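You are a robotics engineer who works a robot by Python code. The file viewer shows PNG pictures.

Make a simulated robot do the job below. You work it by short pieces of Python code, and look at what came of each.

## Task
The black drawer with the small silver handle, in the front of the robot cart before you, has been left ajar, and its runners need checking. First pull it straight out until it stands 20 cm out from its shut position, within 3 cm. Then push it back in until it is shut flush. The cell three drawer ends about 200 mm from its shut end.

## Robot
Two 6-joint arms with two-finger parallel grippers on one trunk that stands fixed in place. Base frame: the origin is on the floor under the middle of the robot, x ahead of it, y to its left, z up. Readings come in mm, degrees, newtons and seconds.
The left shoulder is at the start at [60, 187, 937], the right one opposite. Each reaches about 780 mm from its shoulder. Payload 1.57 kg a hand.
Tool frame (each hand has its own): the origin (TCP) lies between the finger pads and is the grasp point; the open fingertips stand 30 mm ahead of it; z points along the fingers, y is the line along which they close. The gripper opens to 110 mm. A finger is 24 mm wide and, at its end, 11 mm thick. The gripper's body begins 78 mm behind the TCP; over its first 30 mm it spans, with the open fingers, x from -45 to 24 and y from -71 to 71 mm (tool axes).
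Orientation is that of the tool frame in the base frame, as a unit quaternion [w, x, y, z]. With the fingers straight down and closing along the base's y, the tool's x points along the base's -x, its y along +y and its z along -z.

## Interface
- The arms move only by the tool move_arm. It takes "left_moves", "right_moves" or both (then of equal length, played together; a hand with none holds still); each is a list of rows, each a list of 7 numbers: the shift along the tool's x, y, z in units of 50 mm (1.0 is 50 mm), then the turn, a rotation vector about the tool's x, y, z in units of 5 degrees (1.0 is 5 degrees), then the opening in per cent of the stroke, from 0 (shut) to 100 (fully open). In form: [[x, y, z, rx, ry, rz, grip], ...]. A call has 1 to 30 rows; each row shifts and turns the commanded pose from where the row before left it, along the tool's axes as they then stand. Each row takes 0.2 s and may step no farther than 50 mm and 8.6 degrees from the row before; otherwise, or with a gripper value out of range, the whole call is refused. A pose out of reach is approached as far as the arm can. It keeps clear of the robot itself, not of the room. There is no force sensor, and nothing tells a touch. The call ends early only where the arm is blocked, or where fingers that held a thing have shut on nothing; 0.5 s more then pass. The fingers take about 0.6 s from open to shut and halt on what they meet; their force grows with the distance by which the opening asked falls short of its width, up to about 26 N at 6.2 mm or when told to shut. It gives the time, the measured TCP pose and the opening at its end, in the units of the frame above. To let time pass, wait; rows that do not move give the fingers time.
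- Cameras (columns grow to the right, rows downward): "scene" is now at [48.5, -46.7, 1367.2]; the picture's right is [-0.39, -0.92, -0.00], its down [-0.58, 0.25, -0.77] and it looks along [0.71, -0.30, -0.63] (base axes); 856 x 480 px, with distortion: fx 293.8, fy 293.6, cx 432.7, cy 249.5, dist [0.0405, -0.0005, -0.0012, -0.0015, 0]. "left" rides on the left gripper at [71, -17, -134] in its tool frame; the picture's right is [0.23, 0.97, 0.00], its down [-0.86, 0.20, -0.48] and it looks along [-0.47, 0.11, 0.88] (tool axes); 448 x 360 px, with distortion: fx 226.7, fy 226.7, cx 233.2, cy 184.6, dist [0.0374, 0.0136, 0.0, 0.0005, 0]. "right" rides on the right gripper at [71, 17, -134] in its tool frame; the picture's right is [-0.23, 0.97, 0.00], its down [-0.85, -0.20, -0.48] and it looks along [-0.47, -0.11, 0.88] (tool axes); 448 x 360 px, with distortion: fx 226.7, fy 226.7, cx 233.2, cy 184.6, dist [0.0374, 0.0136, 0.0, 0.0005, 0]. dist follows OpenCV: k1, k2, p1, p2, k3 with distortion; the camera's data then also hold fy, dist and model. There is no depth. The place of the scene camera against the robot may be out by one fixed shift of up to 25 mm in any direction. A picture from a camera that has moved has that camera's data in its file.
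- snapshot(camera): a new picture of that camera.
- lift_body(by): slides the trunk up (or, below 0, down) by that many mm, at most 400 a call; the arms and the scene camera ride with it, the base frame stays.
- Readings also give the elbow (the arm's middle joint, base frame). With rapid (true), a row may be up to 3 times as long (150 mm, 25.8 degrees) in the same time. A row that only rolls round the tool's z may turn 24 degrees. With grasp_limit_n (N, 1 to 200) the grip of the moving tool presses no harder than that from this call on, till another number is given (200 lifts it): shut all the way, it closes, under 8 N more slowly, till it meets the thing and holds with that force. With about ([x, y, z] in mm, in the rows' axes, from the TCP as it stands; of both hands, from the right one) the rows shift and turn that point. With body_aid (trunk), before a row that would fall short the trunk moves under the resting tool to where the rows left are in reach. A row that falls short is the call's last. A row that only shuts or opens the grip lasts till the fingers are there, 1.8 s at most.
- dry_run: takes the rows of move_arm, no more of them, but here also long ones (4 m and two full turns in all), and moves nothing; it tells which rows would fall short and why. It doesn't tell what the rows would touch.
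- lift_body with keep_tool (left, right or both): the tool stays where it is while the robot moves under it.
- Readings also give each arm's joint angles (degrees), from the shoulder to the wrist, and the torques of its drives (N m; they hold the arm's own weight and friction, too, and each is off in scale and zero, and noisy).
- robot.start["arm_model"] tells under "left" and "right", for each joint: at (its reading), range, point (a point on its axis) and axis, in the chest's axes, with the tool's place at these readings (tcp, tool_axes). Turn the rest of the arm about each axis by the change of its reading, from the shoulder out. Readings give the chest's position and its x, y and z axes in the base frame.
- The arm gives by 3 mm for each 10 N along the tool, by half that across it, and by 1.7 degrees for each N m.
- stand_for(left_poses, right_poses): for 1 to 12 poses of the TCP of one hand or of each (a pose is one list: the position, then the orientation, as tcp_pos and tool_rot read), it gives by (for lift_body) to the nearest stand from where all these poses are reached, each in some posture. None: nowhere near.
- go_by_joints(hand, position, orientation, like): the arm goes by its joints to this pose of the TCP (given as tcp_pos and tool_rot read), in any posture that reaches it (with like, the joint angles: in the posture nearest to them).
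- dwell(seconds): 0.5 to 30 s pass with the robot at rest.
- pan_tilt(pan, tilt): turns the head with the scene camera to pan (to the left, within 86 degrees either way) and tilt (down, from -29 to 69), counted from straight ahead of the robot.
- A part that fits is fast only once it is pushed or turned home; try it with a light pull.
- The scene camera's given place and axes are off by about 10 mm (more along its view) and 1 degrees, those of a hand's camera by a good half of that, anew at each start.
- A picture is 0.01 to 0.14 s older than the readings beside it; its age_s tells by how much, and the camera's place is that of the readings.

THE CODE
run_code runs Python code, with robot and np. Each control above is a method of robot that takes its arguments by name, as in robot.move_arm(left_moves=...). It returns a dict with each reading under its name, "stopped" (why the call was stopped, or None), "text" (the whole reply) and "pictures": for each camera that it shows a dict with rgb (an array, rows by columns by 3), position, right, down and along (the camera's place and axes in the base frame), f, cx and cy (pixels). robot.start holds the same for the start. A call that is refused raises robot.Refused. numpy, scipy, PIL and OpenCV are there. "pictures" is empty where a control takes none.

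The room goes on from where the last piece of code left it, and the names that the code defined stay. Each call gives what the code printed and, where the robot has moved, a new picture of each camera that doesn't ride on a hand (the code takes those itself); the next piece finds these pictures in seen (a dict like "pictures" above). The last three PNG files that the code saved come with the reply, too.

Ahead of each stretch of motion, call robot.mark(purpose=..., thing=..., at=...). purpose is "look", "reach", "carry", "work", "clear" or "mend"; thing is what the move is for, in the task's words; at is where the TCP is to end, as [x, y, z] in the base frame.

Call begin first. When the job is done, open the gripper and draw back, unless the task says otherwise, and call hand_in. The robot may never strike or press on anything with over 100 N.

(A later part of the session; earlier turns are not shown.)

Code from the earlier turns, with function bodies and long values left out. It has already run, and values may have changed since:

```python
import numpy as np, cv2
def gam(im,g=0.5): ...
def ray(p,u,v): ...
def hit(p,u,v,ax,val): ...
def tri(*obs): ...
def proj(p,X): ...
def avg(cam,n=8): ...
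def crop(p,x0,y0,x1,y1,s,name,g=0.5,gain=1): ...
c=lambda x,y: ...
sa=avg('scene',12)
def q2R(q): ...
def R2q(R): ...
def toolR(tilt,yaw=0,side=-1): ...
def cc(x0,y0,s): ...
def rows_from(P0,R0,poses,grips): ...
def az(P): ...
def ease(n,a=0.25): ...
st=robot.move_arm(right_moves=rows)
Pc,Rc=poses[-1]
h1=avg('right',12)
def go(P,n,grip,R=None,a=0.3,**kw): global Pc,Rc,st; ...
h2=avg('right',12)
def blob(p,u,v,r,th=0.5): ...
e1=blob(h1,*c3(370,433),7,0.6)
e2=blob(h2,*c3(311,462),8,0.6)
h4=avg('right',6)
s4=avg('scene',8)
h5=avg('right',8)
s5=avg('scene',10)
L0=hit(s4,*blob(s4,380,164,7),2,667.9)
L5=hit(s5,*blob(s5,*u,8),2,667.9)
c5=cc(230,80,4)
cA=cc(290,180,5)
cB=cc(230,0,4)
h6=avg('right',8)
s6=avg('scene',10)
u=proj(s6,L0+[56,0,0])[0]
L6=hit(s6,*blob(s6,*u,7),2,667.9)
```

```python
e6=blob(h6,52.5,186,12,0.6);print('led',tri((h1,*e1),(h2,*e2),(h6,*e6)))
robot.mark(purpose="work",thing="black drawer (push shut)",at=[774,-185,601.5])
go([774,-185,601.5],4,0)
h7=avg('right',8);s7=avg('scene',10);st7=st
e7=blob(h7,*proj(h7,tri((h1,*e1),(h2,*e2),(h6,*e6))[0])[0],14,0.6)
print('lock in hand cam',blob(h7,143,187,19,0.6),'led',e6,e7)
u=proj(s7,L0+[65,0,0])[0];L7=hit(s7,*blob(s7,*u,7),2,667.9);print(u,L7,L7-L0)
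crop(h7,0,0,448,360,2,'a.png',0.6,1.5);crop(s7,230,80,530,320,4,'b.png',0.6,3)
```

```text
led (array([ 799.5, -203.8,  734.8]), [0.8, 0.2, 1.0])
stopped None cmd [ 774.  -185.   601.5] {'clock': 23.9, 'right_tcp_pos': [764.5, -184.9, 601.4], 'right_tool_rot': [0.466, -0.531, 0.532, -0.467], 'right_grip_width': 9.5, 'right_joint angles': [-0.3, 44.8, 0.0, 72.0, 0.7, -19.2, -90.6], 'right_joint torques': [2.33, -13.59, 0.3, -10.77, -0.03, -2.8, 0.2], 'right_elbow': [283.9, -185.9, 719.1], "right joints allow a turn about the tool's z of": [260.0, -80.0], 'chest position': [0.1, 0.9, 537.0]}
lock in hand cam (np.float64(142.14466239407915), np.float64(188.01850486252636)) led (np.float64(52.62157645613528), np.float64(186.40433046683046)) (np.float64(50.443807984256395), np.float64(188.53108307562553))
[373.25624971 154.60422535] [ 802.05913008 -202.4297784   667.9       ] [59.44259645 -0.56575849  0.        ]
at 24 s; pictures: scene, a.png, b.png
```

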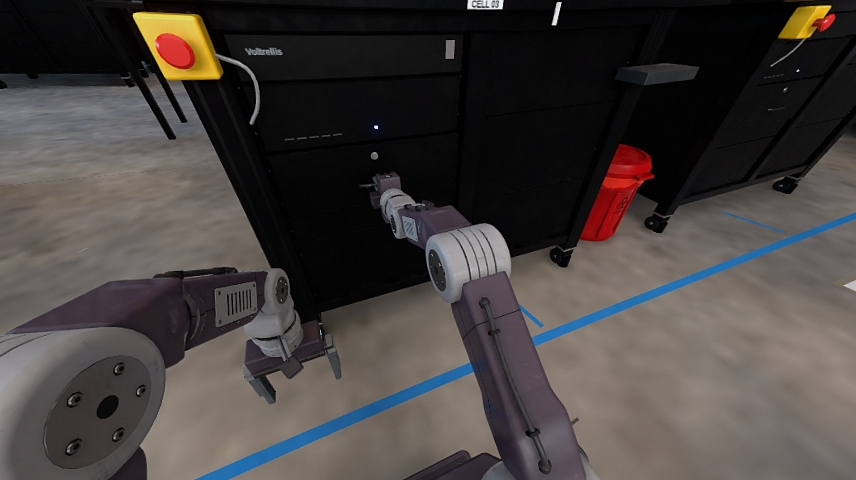

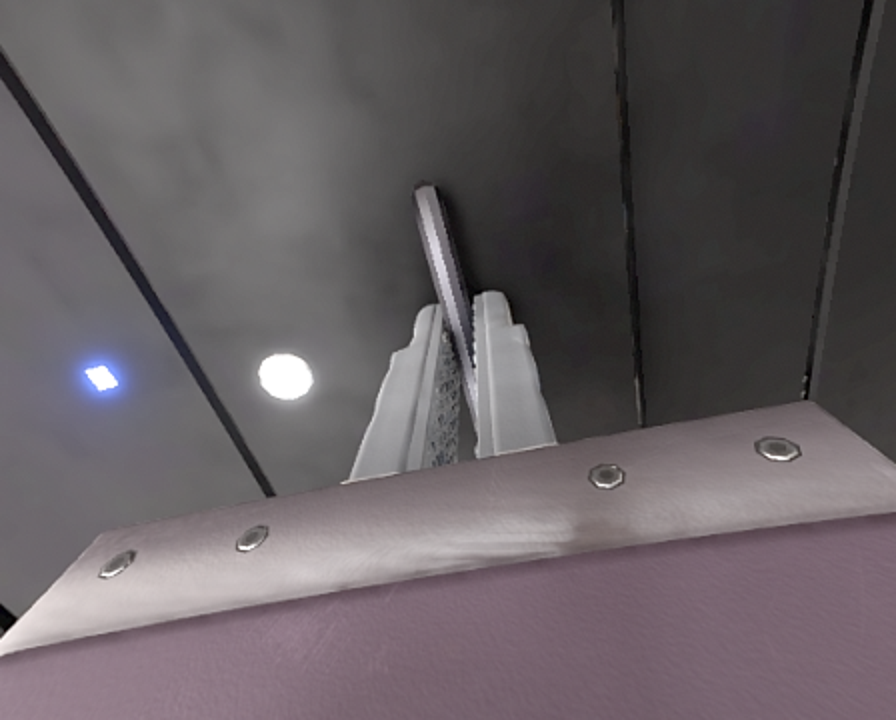

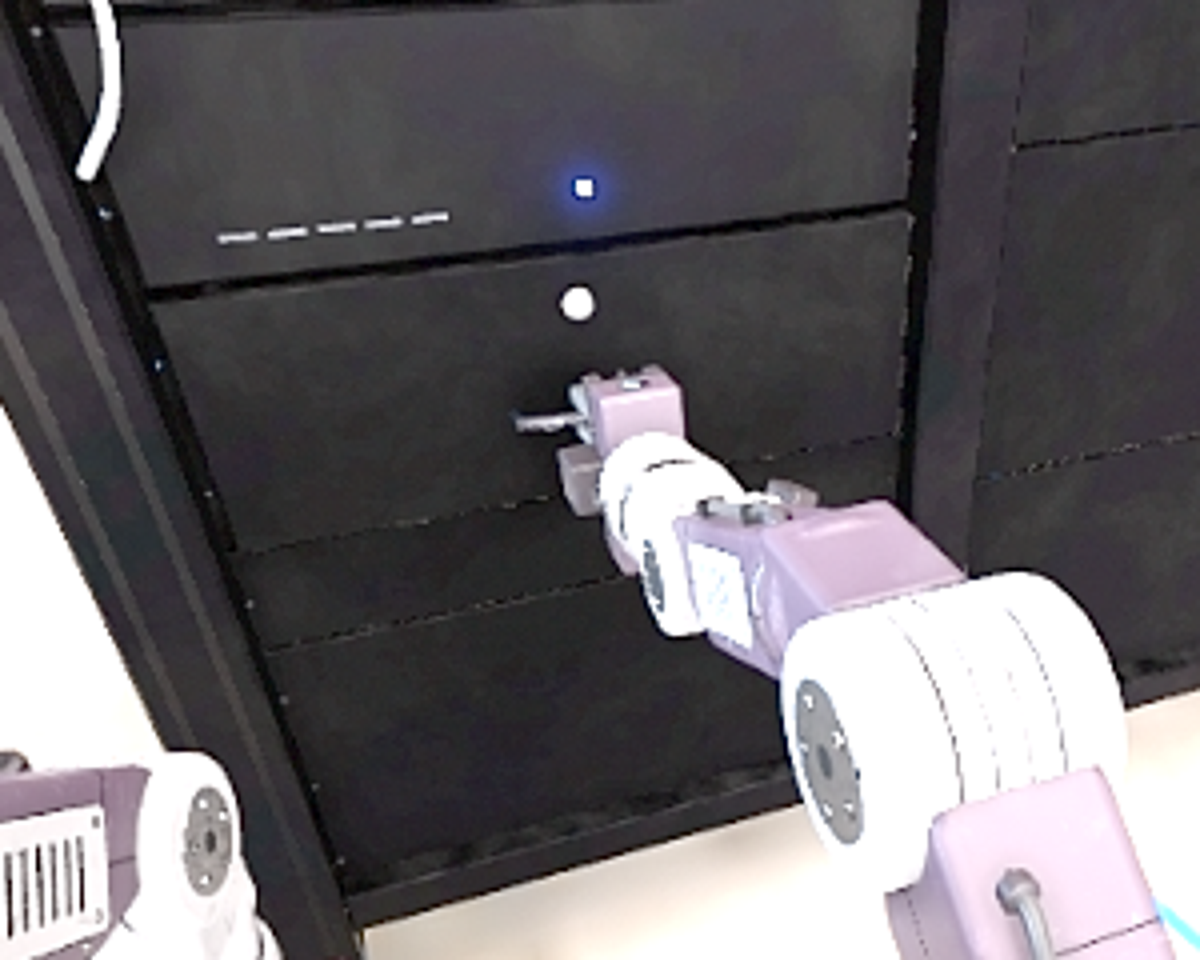

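```python
robot.mark(purpose="clear",thing="black drawer",at=[630,-185,601.5])
xs=[772.5,770.5,768,765,758,742,718,690,664,644,633,630]
gs=[20,35,45,55,65,75,85,95,100,100,100,100]
ps=[(np.array([x,-185,601.5]),Rc) for x in xs]
st=robot.move_arm(right_moves=rows_from(Pc,Rc,ps,gs));Pc=ps[-1][0];print(st['text'])
h8=avg('right',8);s8=avg('scene',12)
u=proj(s8,L0+[60,0,0])[0];L8=hit(s8,*blob(s8,*u,7),2,667.9);print(L8-L0)
for s_ in (s6,s7,s8): print(np.array(blob(s_,374,155,7))-np.array(blob(s_,376,126,4)))
crop(h8,0,0,448,360,2,'a.png',0.6,1.5);crop(s8,230,80,530,320,4,'b.png',0.6,3)
```

```text
clock: 24.9
left_tcp_pos: [398.7, 82.9, 410.7]
left_tool_rot: [-0.001, 0.0, 1.0, 0.0]
left_grip_width: 110.2
left_joint angles: [-17.4, 22.1, 0.0, 107.5, 0.0, 50.4, 17.4]
left_joint torques: [0.45, -9.59, -0.41, -3.74, 0.07, 0.09, 0.0]
left_elbow: [193.3, 144.9, 790.8]
right_tcp_pos: [762.4, -185.6, 585.7]
right_tool_rot: [-0.464, 0.536, -0.535, 0.46]
right_grip_width: 41.5
right_joint angles: [-0.1, 44.6, 0.0, 74.8, -0.4, -21.0, -89.6]
right_joint torques: [-0.02, -12.81, 0.49, -6.77, 0.04, -1.17, -0.01]
right_elbow: [286.5, -187.6, 717.1]
right joints allow a turn about the tool's z of: [260.0, -80.0]
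trunk travel left (down, up): [-65.0, 925.0]
chest position: [1.8, -0.4, 538.4]
chest axes: [[1.0, 0.0003, -0.0014], [-0.0003, 1.0, 0.0003], [0.0014, -0.0003, 1.0]]
head pan, tilt: [-23.2, 39.3]
stopped in row 3 (right hand): the arm was blocked; the commanded pose is now the measured one
[58.93678358 -0.3838016   0.        ]
[-1.69123108 29.05676156]
[-1.66923266 28.57919253]
[-1.91446433 28.61535905]
at 25 s; pictures: scene, a.png, b.png
```

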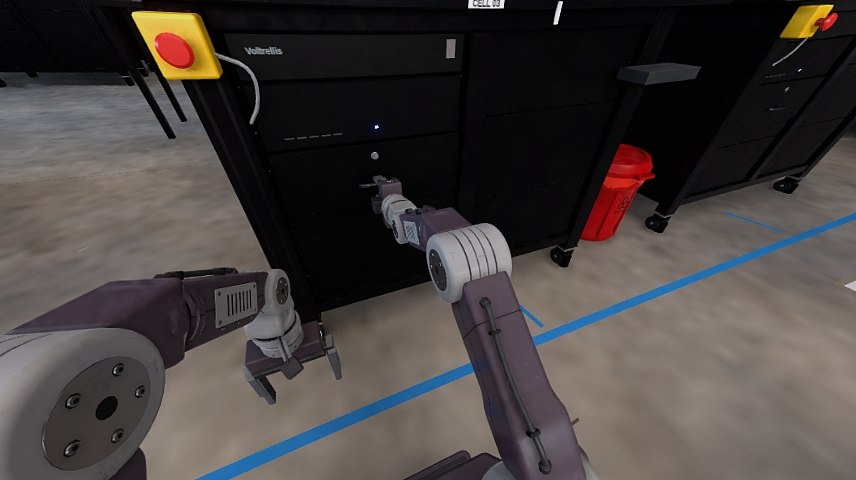

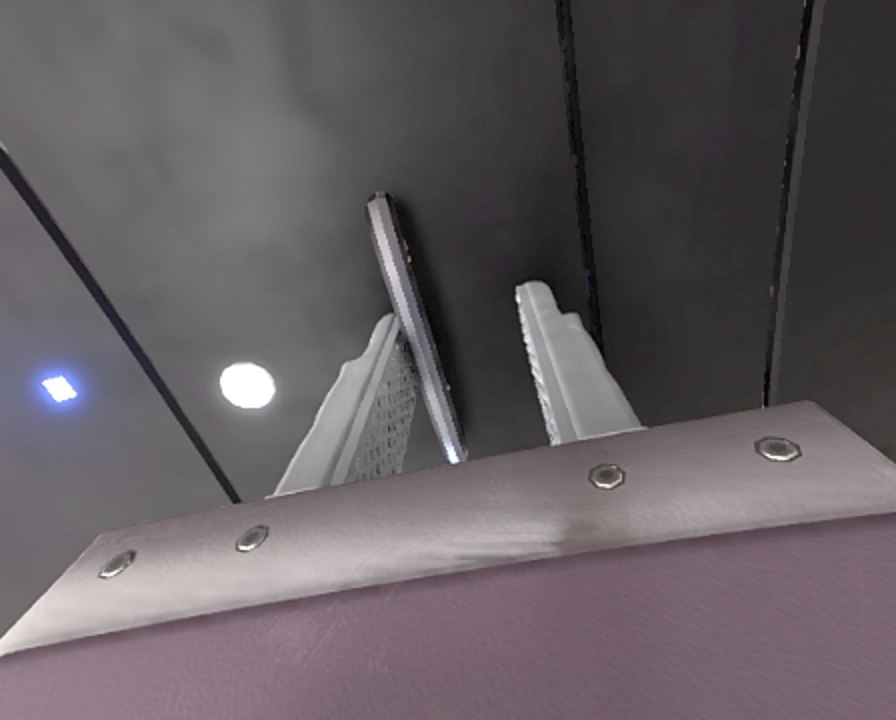

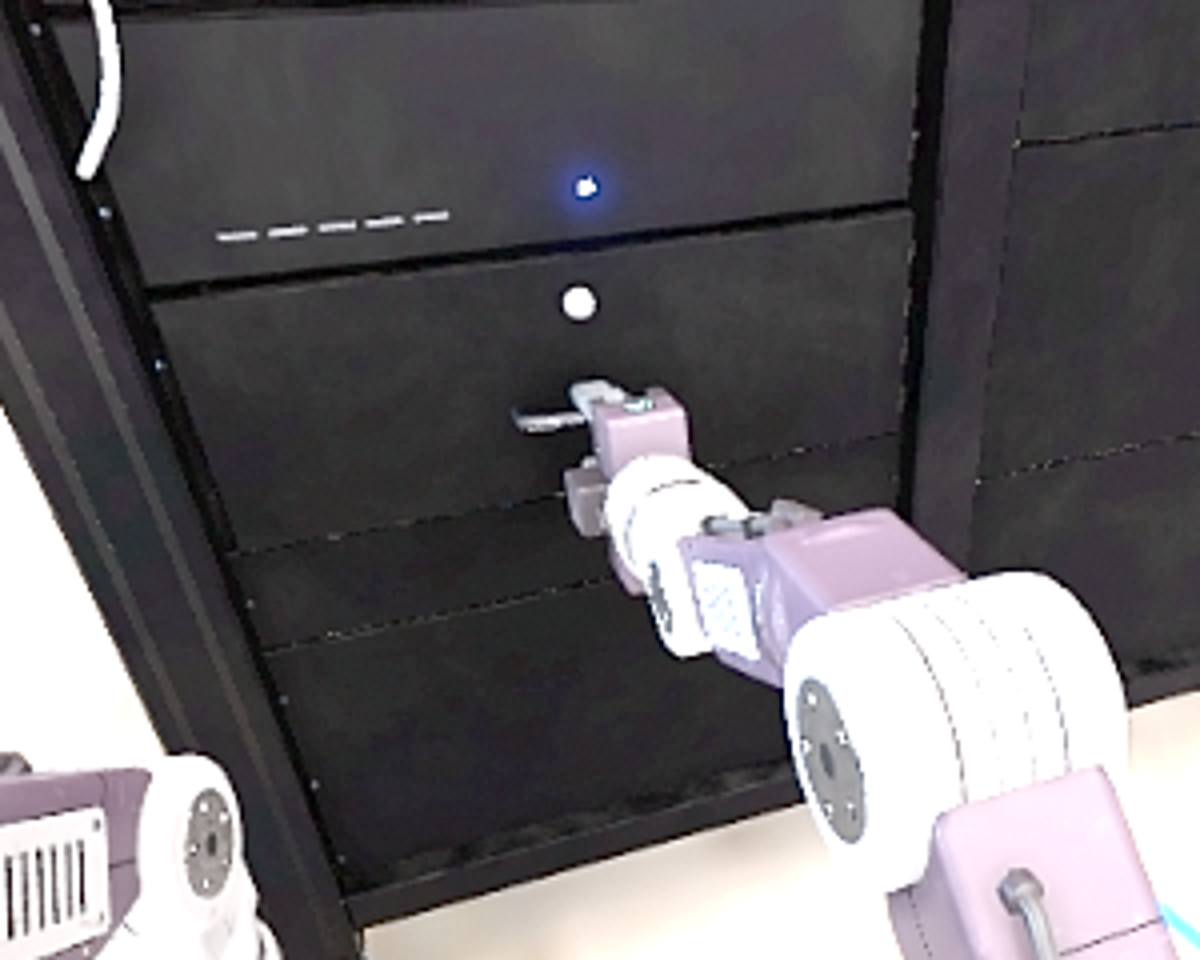

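```python
Pc=np.array(st['right_tcp_pos']);Rc=q2R(st['right_tool_rot'])
robot.mark(purpose="clear",thing="black drawer",at=[630,-185.6,601])
xz=[(760.5,590),(757,595),(750,599),(736,601),(714,601),(688,601),(662,601),(643,601),(633,601),(630,601)]
gs=[38,42,50,60,72,84,94,100,100,100]
ps=[(np.array([x,-185.6,z]),Rc) for x,z in xz]
st=robot.move_arm(right_moves=rows_from(Pc,Rc,ps,gs));Pc=ps[-1][0];print(st['text'])
h9=avg('right',8);s9=avg('scene',12)
u=proj(s9,L0+[60,0,0])[0];L9=hit(s9,*blob(s9,*u,7),2,667.9);print(L9-L0)
for s_ in (s6,s7,s8,s9): print(np.array(blob(s_,374,155,7))-np.array(blob(s_,376,126,4)))
l9=blob(h9,*proj(h9,[794,-188,670])[0],12,0.6);e9=blob(h9,*proj(h9,[799.5,-203.8,734.8])[0],7,0.6)
print('lock',hit(h9,*l9,2,669.8).round(1),'led',hit(h9,*e9,2,734.8).round(1))
crop(h9,0,0,448,360,2,'a.png',0.6,1.5);crop(s9,230,80,530,320,4,'b.png',0.6,3)
```

```text
clock: 27.2
left_tcp_pos: [398.2, 82.8, 410.5]
left_tool_rot: [-0.001, 0.0, 1.0, 0.0]
left_grip_width: 110.2
left_joint angles: [-17.4, 22.2, 0.0, 107.4, 0.0, 50.5, 17.3]
left_joint torques: [0.45, -10.64, -0.42, -3.47, 0.02, 0.07, 0.02]
left_elbow: [190.6, 144.9, 789.0]
right_tcp_pos: [626.3, -183.7, 601.4]
right_tool_rot: [-0.463, 0.536, -0.535, 0.461]
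right_grip_width: 109.6
right_joint angles: [-0.2, 19.6, 0.0, 116.4, 0.0, -37.7, -89.9]
right_joint torques: [0.4, -9.84, 0.37, -5.99, -0.1, -1.34, 0.06]
right_elbow: [188.6, -186.4, 794.4]
right joints allow a turn about the tool's z of: [260.0, -80.0]
trunk travel left (down, up): [-65.0, 925.0]
chest position: [1.1, 0.7, 536.4]
chest axes: [[1.0, 0.0, -0.0012], [0.0, 1.0, 0.0003], [0.0012, -0.0003, 1.0]]
head pan, tilt: [-23.2, 39.3]
[59.03191988 -0.24931689  0.        ]
[-1.69123108 29.05676156]
[-1.66923266 28.57919253]
[-1.91446433 28.61535905]
[-1.83278689 28.88072603]
lock [ 799.6 -186.6  669.8] led [ 800.3 -203.3  734.8]
at 27 s; pictures: scene, a.png, b.png
```

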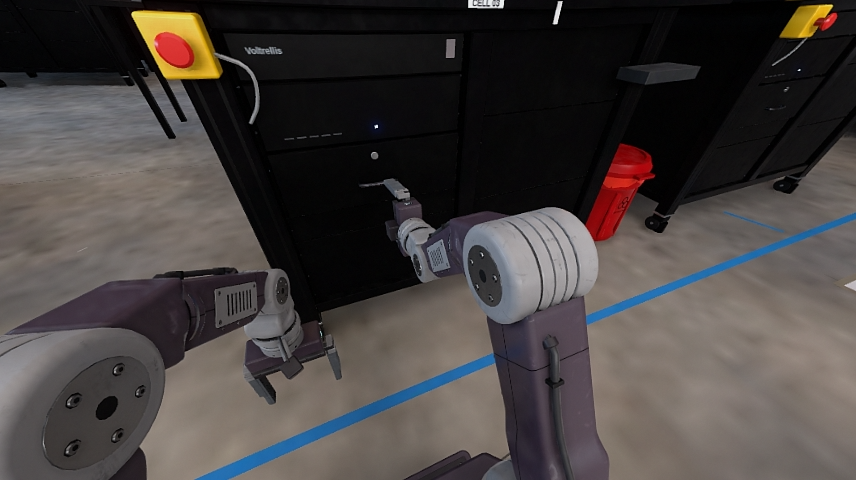

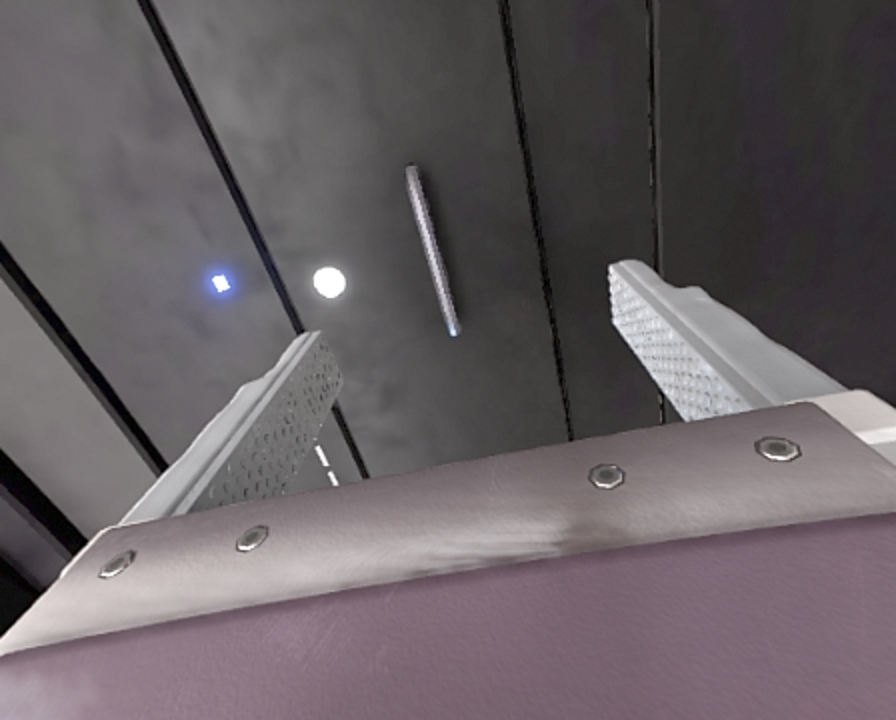

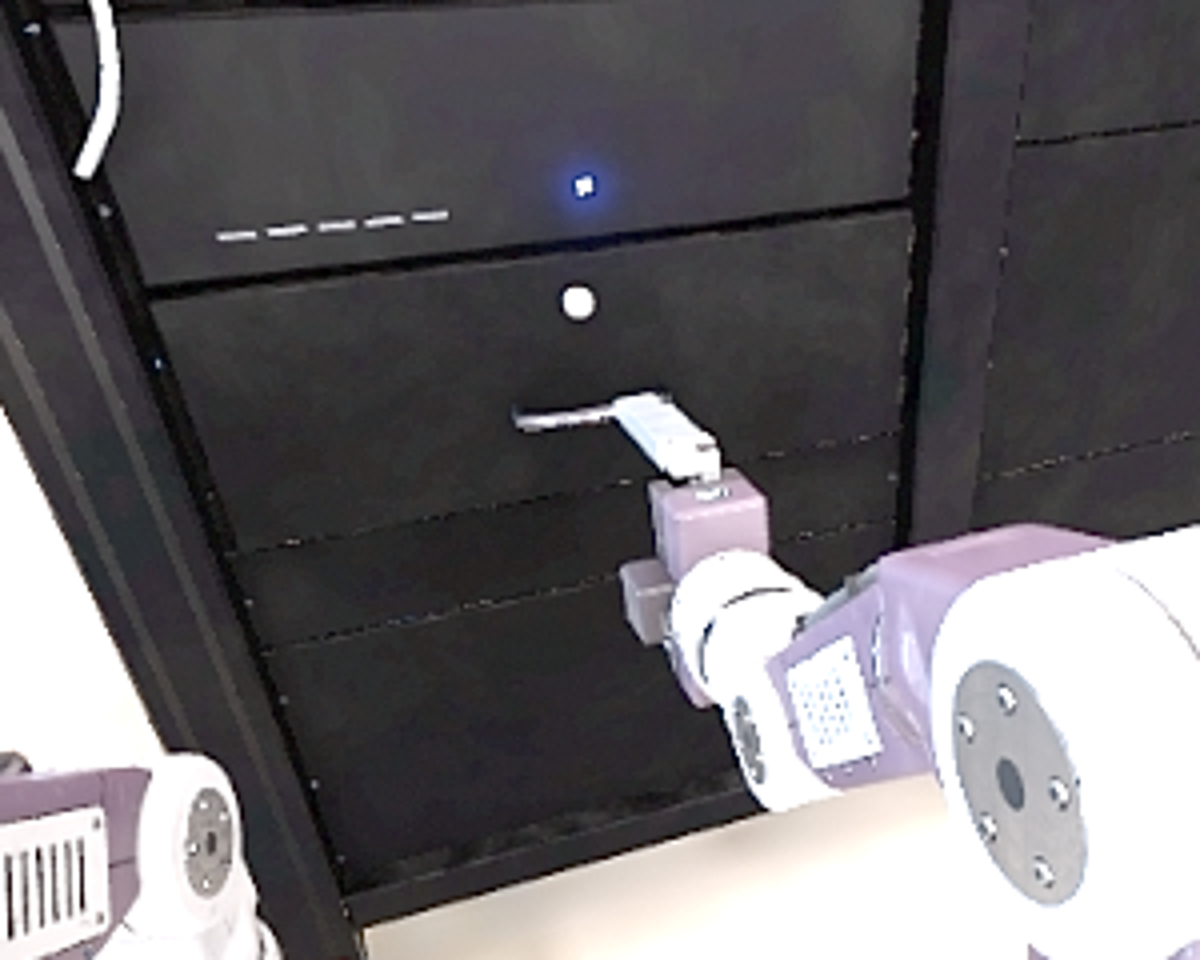

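Request:
hand_in()

```text
Handed in.
```

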